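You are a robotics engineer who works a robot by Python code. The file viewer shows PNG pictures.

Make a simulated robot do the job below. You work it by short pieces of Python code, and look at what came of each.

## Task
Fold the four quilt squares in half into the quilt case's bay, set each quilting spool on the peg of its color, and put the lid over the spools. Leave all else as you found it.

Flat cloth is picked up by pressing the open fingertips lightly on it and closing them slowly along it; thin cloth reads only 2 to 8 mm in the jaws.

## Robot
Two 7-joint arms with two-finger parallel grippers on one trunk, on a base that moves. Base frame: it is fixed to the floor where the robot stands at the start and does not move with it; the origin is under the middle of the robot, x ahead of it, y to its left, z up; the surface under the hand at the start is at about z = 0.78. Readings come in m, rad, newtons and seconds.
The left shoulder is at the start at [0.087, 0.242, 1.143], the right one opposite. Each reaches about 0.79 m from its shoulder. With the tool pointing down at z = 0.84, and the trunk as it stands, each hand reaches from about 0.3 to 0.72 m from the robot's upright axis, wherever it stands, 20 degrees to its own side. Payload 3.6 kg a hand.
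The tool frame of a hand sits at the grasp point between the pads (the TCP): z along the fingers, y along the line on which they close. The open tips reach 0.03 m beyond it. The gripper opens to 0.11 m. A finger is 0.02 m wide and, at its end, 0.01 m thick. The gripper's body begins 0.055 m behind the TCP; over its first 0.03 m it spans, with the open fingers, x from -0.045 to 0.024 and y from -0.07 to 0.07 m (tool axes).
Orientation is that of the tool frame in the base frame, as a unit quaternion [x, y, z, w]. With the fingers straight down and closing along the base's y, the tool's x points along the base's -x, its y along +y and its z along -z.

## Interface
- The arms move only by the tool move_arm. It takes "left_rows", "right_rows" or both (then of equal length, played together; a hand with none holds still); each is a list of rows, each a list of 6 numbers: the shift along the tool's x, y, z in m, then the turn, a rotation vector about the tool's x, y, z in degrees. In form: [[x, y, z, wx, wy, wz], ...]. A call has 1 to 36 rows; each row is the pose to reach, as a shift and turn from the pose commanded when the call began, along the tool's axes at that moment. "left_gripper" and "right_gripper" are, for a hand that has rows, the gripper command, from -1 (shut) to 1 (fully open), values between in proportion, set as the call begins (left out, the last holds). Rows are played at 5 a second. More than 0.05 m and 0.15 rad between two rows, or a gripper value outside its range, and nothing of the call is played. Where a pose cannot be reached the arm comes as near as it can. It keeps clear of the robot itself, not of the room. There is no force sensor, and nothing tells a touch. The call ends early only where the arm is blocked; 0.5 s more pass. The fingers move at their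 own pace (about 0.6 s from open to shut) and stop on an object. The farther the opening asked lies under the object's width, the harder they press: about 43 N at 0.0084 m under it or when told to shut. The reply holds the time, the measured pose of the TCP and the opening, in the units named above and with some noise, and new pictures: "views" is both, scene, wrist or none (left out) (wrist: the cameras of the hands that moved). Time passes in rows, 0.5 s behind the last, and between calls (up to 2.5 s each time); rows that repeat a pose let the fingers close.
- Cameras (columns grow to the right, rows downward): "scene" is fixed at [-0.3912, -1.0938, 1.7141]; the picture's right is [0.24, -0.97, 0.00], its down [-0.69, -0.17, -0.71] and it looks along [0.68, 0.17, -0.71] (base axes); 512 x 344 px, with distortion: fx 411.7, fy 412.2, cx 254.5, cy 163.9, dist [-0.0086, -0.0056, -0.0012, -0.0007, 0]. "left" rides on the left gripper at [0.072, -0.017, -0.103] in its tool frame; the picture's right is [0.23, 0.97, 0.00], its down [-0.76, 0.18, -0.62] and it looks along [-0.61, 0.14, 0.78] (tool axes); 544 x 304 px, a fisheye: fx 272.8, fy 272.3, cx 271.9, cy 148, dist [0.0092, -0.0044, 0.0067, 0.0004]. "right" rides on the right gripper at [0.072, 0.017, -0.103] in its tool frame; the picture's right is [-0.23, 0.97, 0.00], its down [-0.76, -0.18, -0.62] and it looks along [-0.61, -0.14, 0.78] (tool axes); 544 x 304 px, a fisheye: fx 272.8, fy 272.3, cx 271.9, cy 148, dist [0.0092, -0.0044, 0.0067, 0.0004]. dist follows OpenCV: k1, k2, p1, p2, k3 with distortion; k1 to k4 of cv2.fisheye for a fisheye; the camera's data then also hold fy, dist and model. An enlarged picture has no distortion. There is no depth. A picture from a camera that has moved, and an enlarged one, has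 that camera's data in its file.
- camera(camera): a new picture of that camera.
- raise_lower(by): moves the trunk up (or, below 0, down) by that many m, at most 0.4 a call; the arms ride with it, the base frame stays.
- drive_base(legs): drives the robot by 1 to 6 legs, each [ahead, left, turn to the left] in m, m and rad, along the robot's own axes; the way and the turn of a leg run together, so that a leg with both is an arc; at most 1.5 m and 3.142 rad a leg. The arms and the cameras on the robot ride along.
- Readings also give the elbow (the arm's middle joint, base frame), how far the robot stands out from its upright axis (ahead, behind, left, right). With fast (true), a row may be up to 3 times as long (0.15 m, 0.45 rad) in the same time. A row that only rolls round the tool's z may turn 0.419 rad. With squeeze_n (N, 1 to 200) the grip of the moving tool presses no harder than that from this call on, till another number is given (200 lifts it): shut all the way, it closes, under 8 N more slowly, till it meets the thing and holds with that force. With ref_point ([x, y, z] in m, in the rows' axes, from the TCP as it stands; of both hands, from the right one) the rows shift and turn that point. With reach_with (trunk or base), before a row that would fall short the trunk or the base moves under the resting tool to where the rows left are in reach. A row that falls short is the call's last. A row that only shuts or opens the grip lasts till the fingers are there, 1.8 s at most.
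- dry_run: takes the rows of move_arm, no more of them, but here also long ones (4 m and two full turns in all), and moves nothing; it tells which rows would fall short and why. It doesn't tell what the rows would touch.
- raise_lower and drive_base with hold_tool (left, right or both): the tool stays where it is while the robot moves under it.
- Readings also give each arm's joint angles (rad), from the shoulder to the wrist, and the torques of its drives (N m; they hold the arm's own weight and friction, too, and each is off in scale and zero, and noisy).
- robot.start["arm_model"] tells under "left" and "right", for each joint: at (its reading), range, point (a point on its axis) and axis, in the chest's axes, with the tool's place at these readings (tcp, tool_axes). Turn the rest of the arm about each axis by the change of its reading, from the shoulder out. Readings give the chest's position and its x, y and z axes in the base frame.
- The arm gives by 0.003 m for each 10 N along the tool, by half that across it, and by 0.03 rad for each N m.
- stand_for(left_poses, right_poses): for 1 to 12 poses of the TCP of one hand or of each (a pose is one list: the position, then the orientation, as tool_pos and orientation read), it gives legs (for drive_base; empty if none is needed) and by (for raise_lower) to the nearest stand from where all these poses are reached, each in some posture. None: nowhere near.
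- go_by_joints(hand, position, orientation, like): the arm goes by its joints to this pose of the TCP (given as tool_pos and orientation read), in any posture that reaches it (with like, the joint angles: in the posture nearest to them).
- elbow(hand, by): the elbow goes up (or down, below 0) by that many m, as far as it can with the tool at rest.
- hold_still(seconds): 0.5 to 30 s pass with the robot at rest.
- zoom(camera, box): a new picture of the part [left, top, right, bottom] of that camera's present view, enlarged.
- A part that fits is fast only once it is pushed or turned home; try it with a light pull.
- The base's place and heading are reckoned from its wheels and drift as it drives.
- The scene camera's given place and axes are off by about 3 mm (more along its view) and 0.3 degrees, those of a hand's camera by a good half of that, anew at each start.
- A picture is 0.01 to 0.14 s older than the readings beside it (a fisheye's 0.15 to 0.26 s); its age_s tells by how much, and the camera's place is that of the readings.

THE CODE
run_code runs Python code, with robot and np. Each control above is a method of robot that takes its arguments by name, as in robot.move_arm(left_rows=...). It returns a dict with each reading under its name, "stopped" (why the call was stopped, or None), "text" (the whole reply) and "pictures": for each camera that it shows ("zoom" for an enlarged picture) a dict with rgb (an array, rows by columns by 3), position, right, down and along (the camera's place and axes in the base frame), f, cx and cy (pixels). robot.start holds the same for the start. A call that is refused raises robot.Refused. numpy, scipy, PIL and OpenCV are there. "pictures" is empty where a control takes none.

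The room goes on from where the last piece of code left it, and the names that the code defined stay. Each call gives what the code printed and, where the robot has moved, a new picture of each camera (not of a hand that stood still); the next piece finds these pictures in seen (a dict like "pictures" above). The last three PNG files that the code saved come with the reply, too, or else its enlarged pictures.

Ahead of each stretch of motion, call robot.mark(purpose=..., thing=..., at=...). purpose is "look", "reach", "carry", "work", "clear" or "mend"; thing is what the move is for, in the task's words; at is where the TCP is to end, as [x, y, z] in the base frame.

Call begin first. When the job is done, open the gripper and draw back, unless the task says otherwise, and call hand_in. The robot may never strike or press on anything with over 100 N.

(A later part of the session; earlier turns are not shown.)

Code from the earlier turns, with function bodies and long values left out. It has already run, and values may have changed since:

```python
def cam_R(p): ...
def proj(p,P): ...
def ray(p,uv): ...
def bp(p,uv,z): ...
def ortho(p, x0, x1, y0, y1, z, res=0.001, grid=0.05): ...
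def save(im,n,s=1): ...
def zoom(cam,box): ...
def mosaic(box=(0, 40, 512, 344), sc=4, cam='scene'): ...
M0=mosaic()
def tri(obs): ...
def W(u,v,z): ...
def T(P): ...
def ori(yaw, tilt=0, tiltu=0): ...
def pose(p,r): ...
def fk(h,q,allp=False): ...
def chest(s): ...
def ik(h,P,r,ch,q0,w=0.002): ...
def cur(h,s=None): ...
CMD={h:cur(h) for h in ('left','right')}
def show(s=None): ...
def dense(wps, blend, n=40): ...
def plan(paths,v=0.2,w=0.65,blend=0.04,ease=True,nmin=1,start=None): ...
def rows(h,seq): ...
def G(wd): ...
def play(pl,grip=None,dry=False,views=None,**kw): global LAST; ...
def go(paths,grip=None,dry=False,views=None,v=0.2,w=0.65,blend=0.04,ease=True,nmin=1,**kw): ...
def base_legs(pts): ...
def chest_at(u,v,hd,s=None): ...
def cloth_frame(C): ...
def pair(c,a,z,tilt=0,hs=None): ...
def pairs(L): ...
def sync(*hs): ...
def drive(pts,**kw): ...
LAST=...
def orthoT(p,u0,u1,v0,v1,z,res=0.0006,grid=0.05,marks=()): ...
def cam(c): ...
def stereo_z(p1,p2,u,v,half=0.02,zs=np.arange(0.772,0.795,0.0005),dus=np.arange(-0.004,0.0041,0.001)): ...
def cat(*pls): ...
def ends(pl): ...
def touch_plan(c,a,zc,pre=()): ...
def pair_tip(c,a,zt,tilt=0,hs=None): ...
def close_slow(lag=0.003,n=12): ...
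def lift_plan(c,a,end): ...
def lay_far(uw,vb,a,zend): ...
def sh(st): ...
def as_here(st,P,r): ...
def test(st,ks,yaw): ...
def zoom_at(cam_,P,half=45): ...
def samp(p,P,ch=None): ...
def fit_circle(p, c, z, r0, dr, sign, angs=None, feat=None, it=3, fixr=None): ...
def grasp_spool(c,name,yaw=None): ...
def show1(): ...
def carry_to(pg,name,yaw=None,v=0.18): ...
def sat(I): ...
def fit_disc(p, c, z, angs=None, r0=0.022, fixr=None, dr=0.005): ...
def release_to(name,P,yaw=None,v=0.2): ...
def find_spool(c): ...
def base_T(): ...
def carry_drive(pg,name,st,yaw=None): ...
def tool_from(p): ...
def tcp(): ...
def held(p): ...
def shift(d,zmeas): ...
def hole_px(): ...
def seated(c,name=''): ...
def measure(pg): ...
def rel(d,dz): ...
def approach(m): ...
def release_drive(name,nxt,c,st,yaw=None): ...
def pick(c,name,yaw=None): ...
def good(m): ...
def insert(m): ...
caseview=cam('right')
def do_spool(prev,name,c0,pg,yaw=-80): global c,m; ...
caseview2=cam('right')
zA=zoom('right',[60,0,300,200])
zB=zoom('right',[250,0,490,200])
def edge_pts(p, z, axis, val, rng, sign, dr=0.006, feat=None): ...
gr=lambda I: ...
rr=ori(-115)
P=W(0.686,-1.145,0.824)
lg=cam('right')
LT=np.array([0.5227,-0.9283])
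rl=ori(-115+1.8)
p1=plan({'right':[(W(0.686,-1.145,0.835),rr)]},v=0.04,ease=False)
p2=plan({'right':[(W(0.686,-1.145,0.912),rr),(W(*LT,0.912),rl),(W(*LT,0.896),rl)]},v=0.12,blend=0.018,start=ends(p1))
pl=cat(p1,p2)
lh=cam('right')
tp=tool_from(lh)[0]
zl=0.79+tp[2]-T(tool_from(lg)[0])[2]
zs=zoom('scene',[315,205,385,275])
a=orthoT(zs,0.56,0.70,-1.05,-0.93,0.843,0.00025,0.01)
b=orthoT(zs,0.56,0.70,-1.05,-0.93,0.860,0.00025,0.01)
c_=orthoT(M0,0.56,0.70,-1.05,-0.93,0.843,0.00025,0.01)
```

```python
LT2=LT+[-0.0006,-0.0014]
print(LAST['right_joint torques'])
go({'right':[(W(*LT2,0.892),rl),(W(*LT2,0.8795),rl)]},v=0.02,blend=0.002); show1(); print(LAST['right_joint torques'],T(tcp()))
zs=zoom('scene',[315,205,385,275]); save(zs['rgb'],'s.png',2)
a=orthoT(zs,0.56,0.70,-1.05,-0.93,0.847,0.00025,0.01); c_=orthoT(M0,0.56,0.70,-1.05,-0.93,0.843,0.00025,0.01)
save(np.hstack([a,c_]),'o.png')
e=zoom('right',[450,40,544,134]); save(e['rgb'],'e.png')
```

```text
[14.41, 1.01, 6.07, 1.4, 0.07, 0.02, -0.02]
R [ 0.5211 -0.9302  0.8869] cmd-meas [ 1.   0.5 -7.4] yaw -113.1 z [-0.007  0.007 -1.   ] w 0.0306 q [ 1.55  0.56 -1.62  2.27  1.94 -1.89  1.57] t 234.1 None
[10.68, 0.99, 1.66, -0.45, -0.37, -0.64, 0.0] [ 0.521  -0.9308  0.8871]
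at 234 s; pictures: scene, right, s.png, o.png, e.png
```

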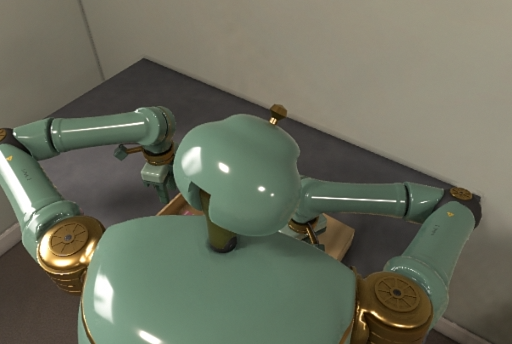

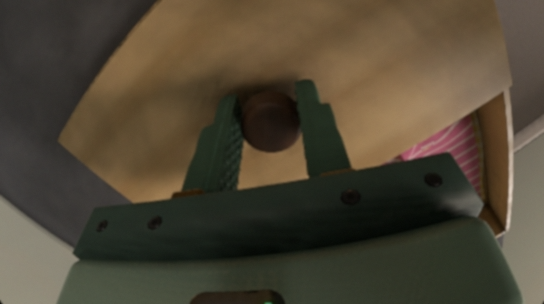

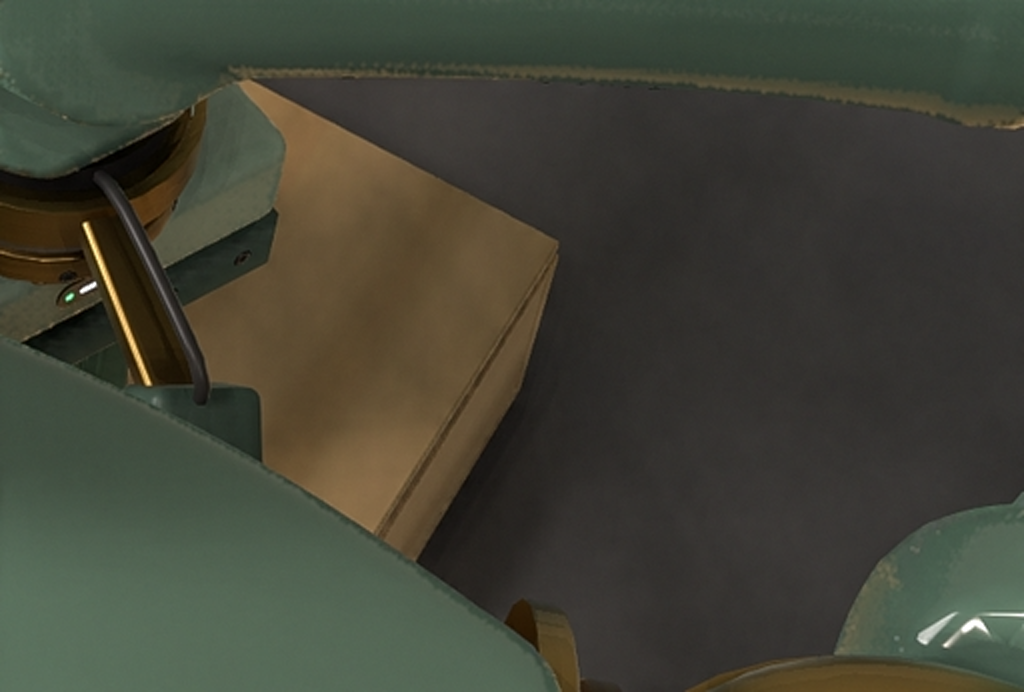

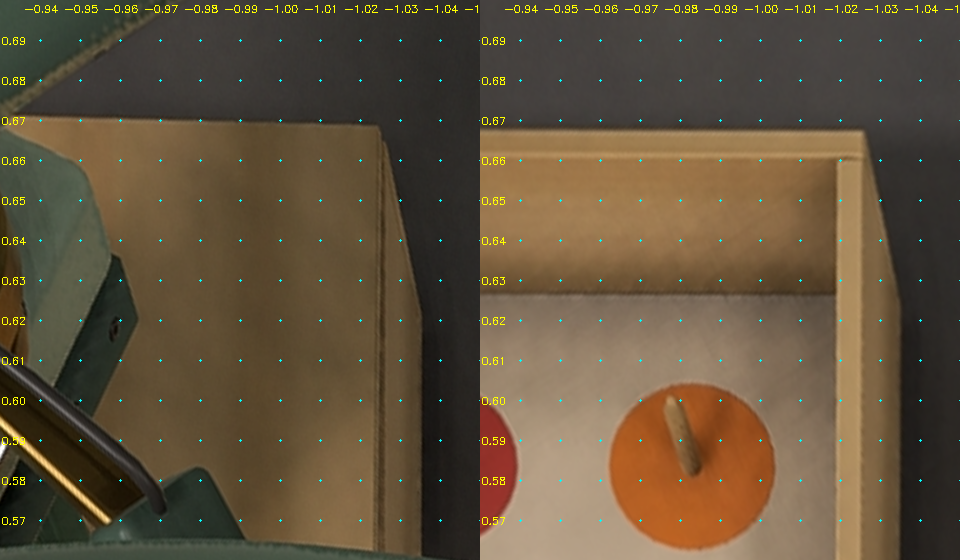

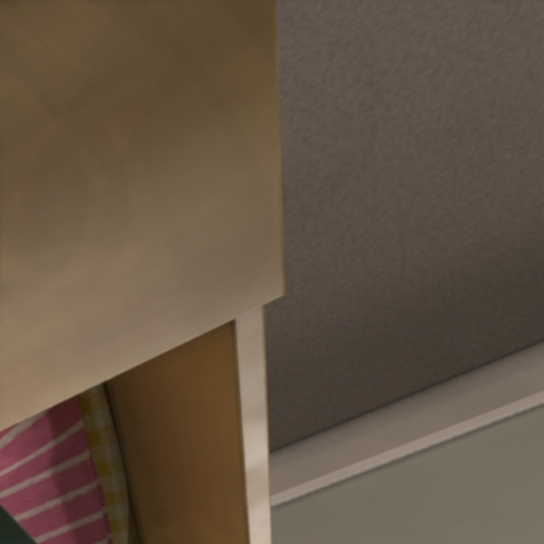

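```python
pL=cam('left'); print(proj(pL,W(0.37,-0.845,0.848)),proj(pL,W(0.675,-0.84,0.848)))
zl_=zoom('left',[100,115,190,205]); save(zl_['rgb'],'l.png',1.5)
print('scene lid far',edge_pts(zs,0.847,0,0.670,np.arange(-1.02,-0.94,0.002),-1,dr=0.004,feat=gr))
print('M0 case far',edge_pts(M0,0.843,0,0.6675,np.arange(-1.02,-0.94,0.002),-1,dr=0.003,feat=gr))
a=orthoT(zs,0.56,0.68,-1.034,-1.014,0.845,0.0001,0); save(np.rot90(a).copy(),'o.png')
ln=cam('right')
for nm,p in (('grasp',lg),('hover',lh),('now',ln)):
    tp,tr=tool_from(p); print(nm,T(tr.as_matrix()[:,2]).round(4))
d=np.abs(lg['rgb'].astype(int)-ln['rgb'].astype(int)).clip(0,255).astype(np.uint8)
save(np.vstack([lg['rgb'],ln['rgb']]),'d.png',1.5)
```

```text
[129.4573 170.7964] [308.6318 248.0911]
scene lid far (np.float64(0.67), np.float64(-0.98), np.float64(1.52), np.float64(0.03))
M0 case far (np.float64(0.6676), np.float64(-0.98), np.float64(0.14), np.float64(0.06))
grasp [-0.0049 -0.0039 -1.    ]
hover [-0.0019  0.0014 -1.    ]
now [-0.0055  0.0062 -1.    ]
at 234 s; pictures: l.png, o.png, d.png
```

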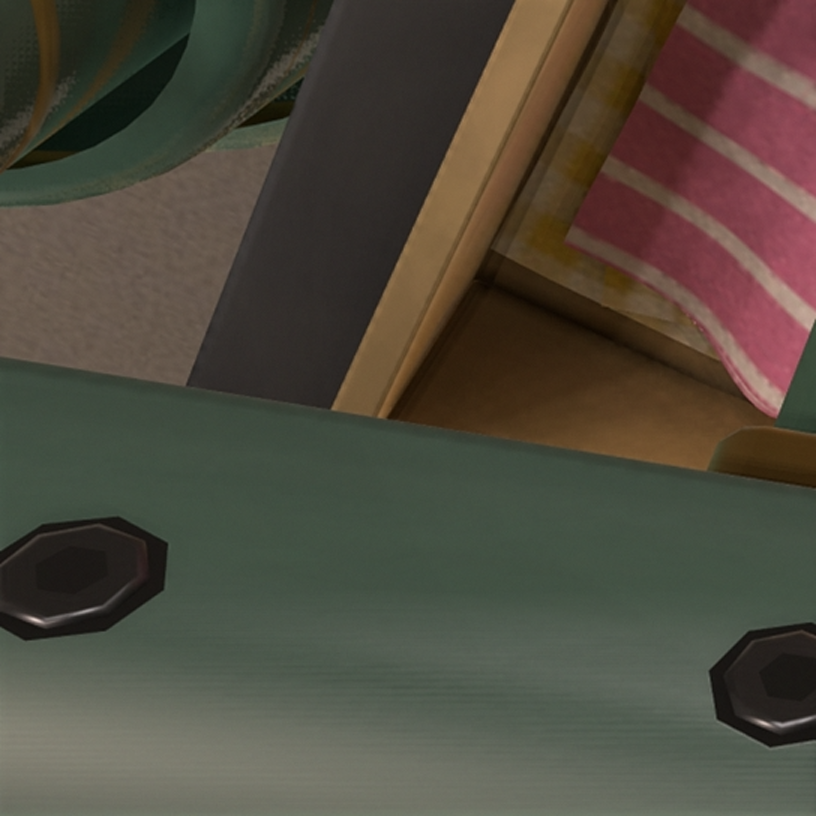

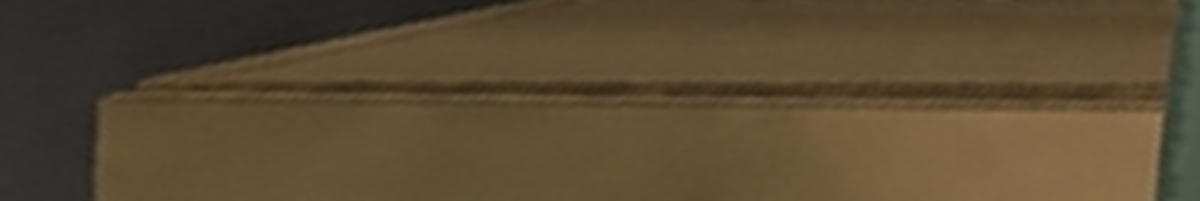

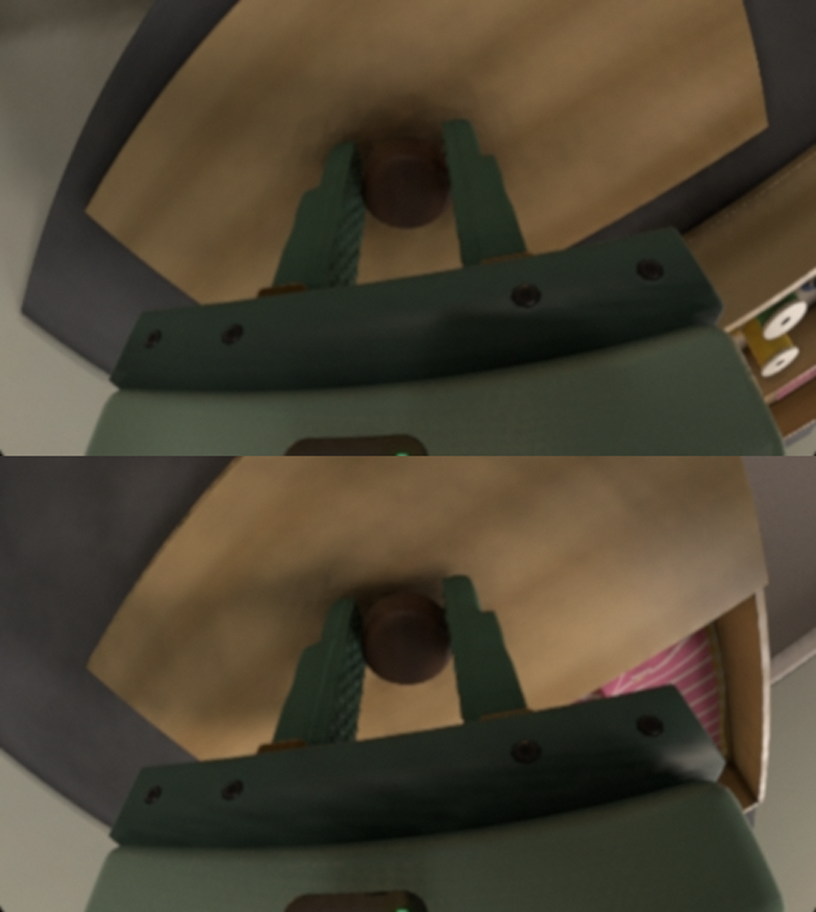

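```python
LT3=LT2+[-0.0008,-0.002]; rl2=ori(-115+1.8+0.5)
robot.mark(purpose='work',thing='lid',at=W(*LT3,0.881).tolist())
p1=plan({'right':[(W(*LT2,0.888),rl)]},v=0.03,ease=False)
p2=plan({'right':[(W(*LT3,0.888),rl2)]},v=0.01,ease=False,nmin=2,start=ends(p1))
p3=plan({'right':[(W(*LT3,0.8795),rl2)]},v=0.015,ease=False,start=ends(p2))
play(cat(p1,p2,p3)); show1(); print(LAST['right_joint torques'],T(tcp()))
def lidcheck():
    zs=zoom('scene',[315,205,385,275]); save(zs['rgb'],'s.png',2)
    print('scene lid far',edge_pts(zs,0.847,0,0.668,np.arange(-1.02,-0.94,0.002),-1,dr=0.005,feat=gr))
    a=orthoT(zs,0.56,0.68,-1.034,-1.014,0.845,0.0001,0); save(np.rot90(a).copy(),'o.png')
    e=zoom('right',[450,40,544,134]); save(e['rgb'],'e.png')
    print(T(tool_from(e)[1].as_matrix()[:,2]).round(4))
lidcheck()
```

```text
R [ 0.5215 -0.9313  0.8838] cmd-meas [-0.2 -0.4 -4.3] yaw -112.9 z [-0.001 -0.001 -1.   ] w 0.0306 q [ 1.56  0.56 -1.63  2.28  1.94 -1.89  1.57] t 235.7 None
[9.33, 0.55, 2.29, 0.36, -0.03, 0.49, -0.12] [ 0.5213 -0.9335  0.885 ]
scene lid far (np.float64(0.6693), np.float64(-0.98), np.float64(0.05), np.float64(0.05))
[ 0.0002 -0.0023 -1.    ]
at 236 s; pictures: scene, s.png, o.png, e.png
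```

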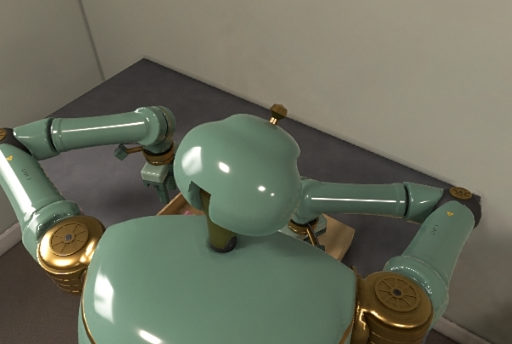

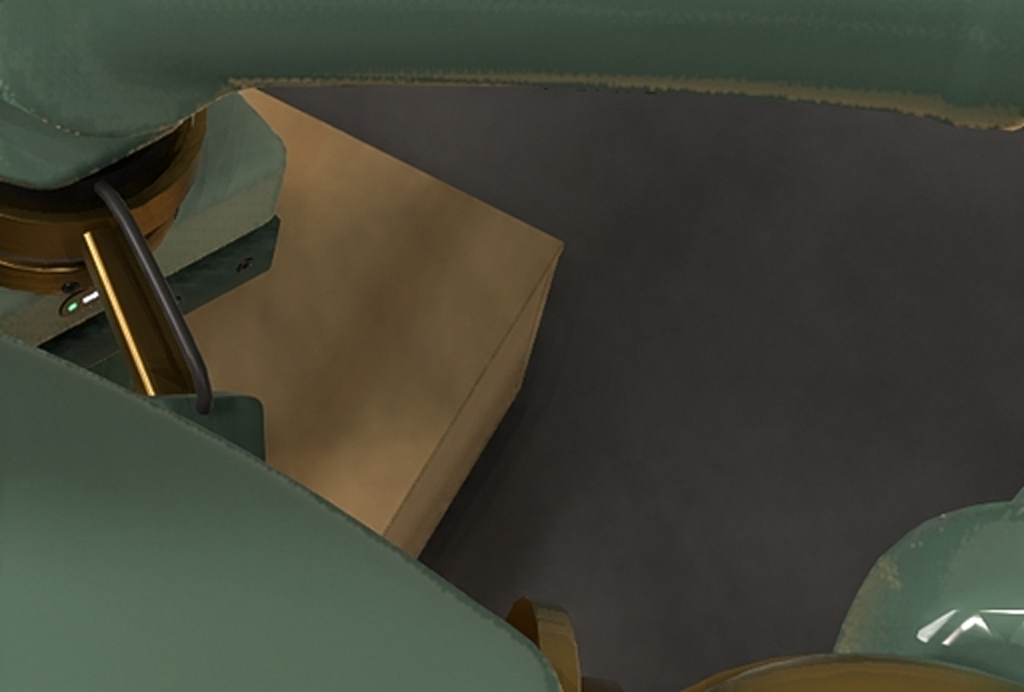

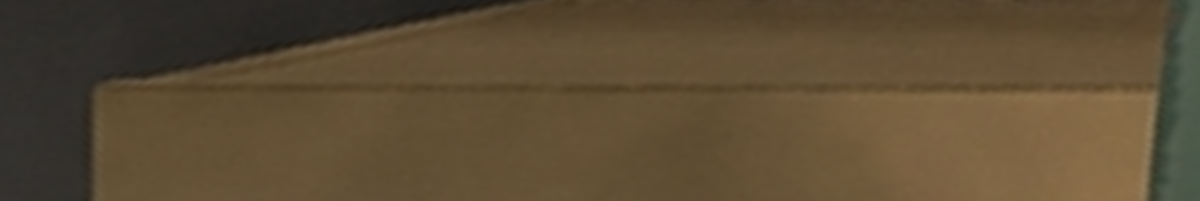

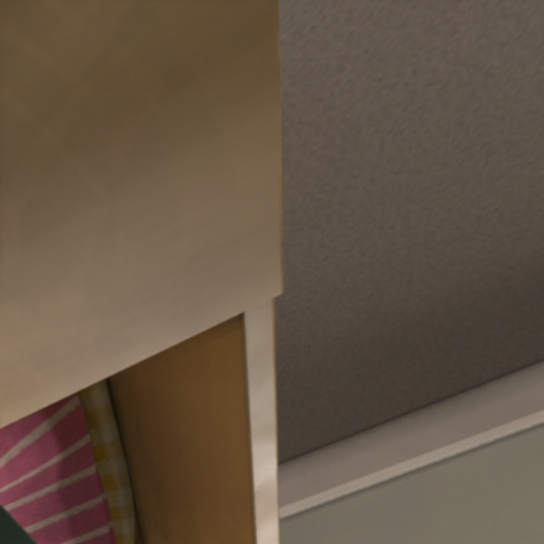

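```python
end=(W(0.57,-0.99,1.01),ori(-90))
robot.mark(purpose='clear',thing='lid',at=end[0].tolist())
p0={'right':[(W(*LT3,0.883),rl2),(W(*LT3,0.885),rl2)]}
pl=cat(p0,plan({'right':[(W(*LT3,0.94),rl2),end]},v=0.15,blend=0.025,start=ends(p0)))
assert 'every row' in play(pl,dry=True)['text']
play(pl,grip=1.0,squeeze_n=200); show()
lidcheck()
fr=cam('right'); fl=cam('left')
zA=zoom('right',[120,0,420,200]); zL=zoom('left',[120,0,460,200])
save(np.hstack([zA['rgb'],zL['rgb']]),'z.png')
save(np.hstack([orthoT(zA,0.33,0.71,-1.05,-0.72,0.849,0.0006,0.05),orthoT(zL,0.33,0.71,-0.88,-0.54,0.795,0.0006,0.05)]),'o2.png')
```

```text
9 rows: every row is in reach
left T [ 0.4295 -0.6119  0.9792] cmd-meas mm [-0.5 -2.7  1.1] yaw 113.2 z [-0.003 -0.001 -1.   ] w 0.0337 q [ 1.83  1.05 -1.54  2.29  2.31 -1.98  0.31]
right T [ 0.5712 -0.9894  1.0111] cmd-meas mm [-1.2 -0.6 -1.1] yaw -89.8 z [-0.001 -0.002 -1.   ] w 0.1097 q [ 1.84  0.82 -1.42  2.32  2.46 -2.08  1.05]
t 238.1 base [ 0.1684 -0.9798] 23.8 stopped None
scene lid far (np.float64(0.6694), np.float64(-0.98), np.float64(0.17), np.float64(0.03))
[-0.0013 -0.0025 -1.    ]
at 238 s; pictures: scene, right, e.png, z.png, o2.png
```

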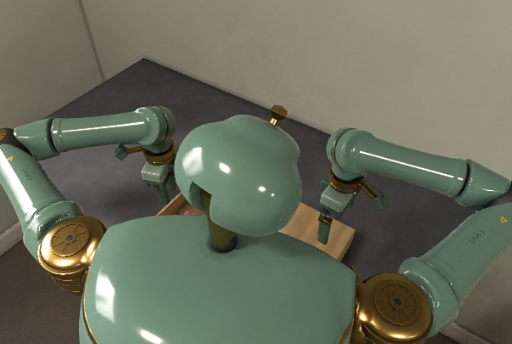

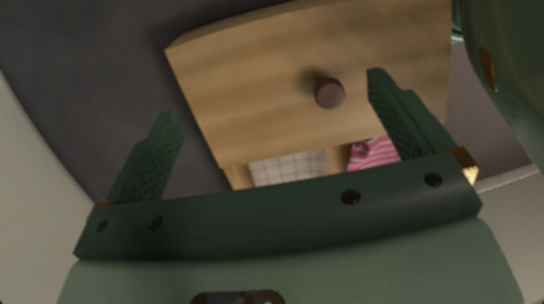

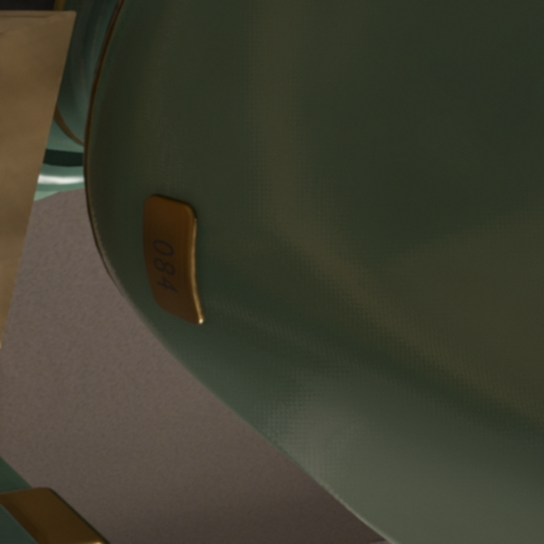

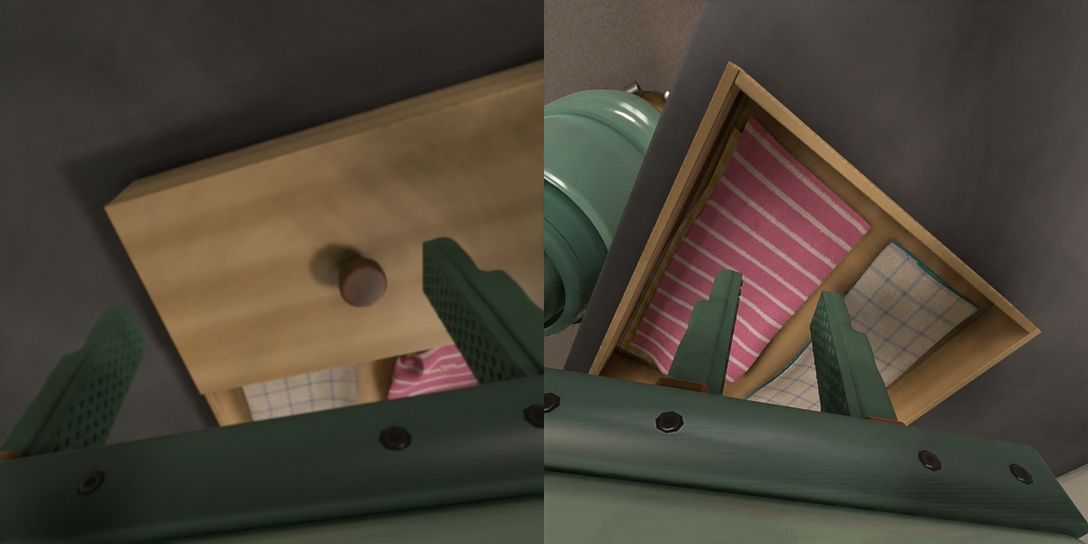

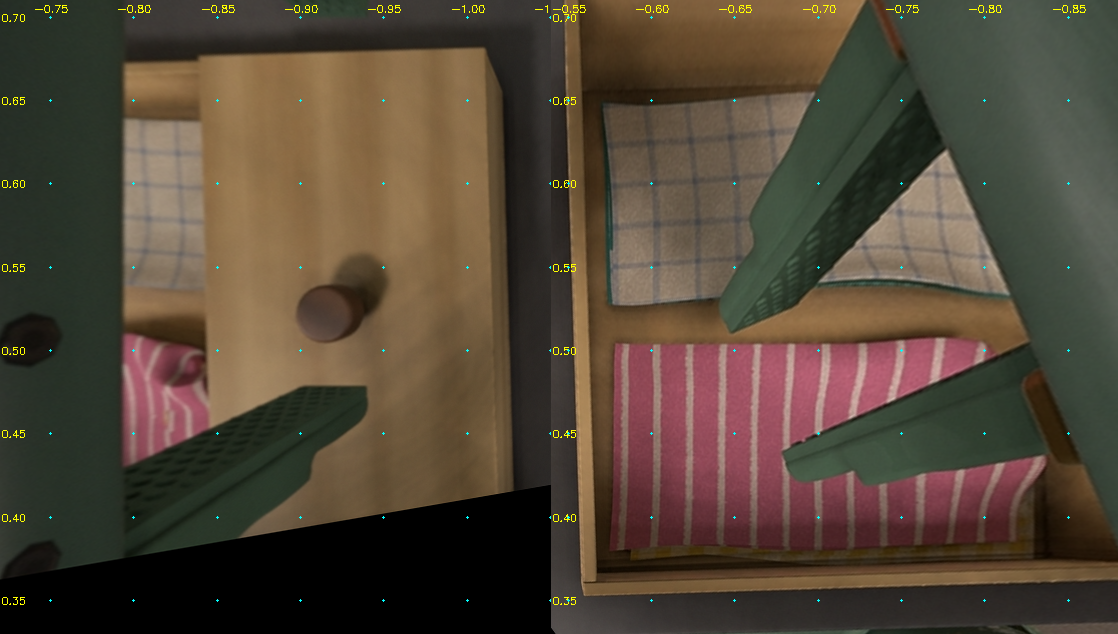

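Request:
hand_in()

```text
Handed in.
```

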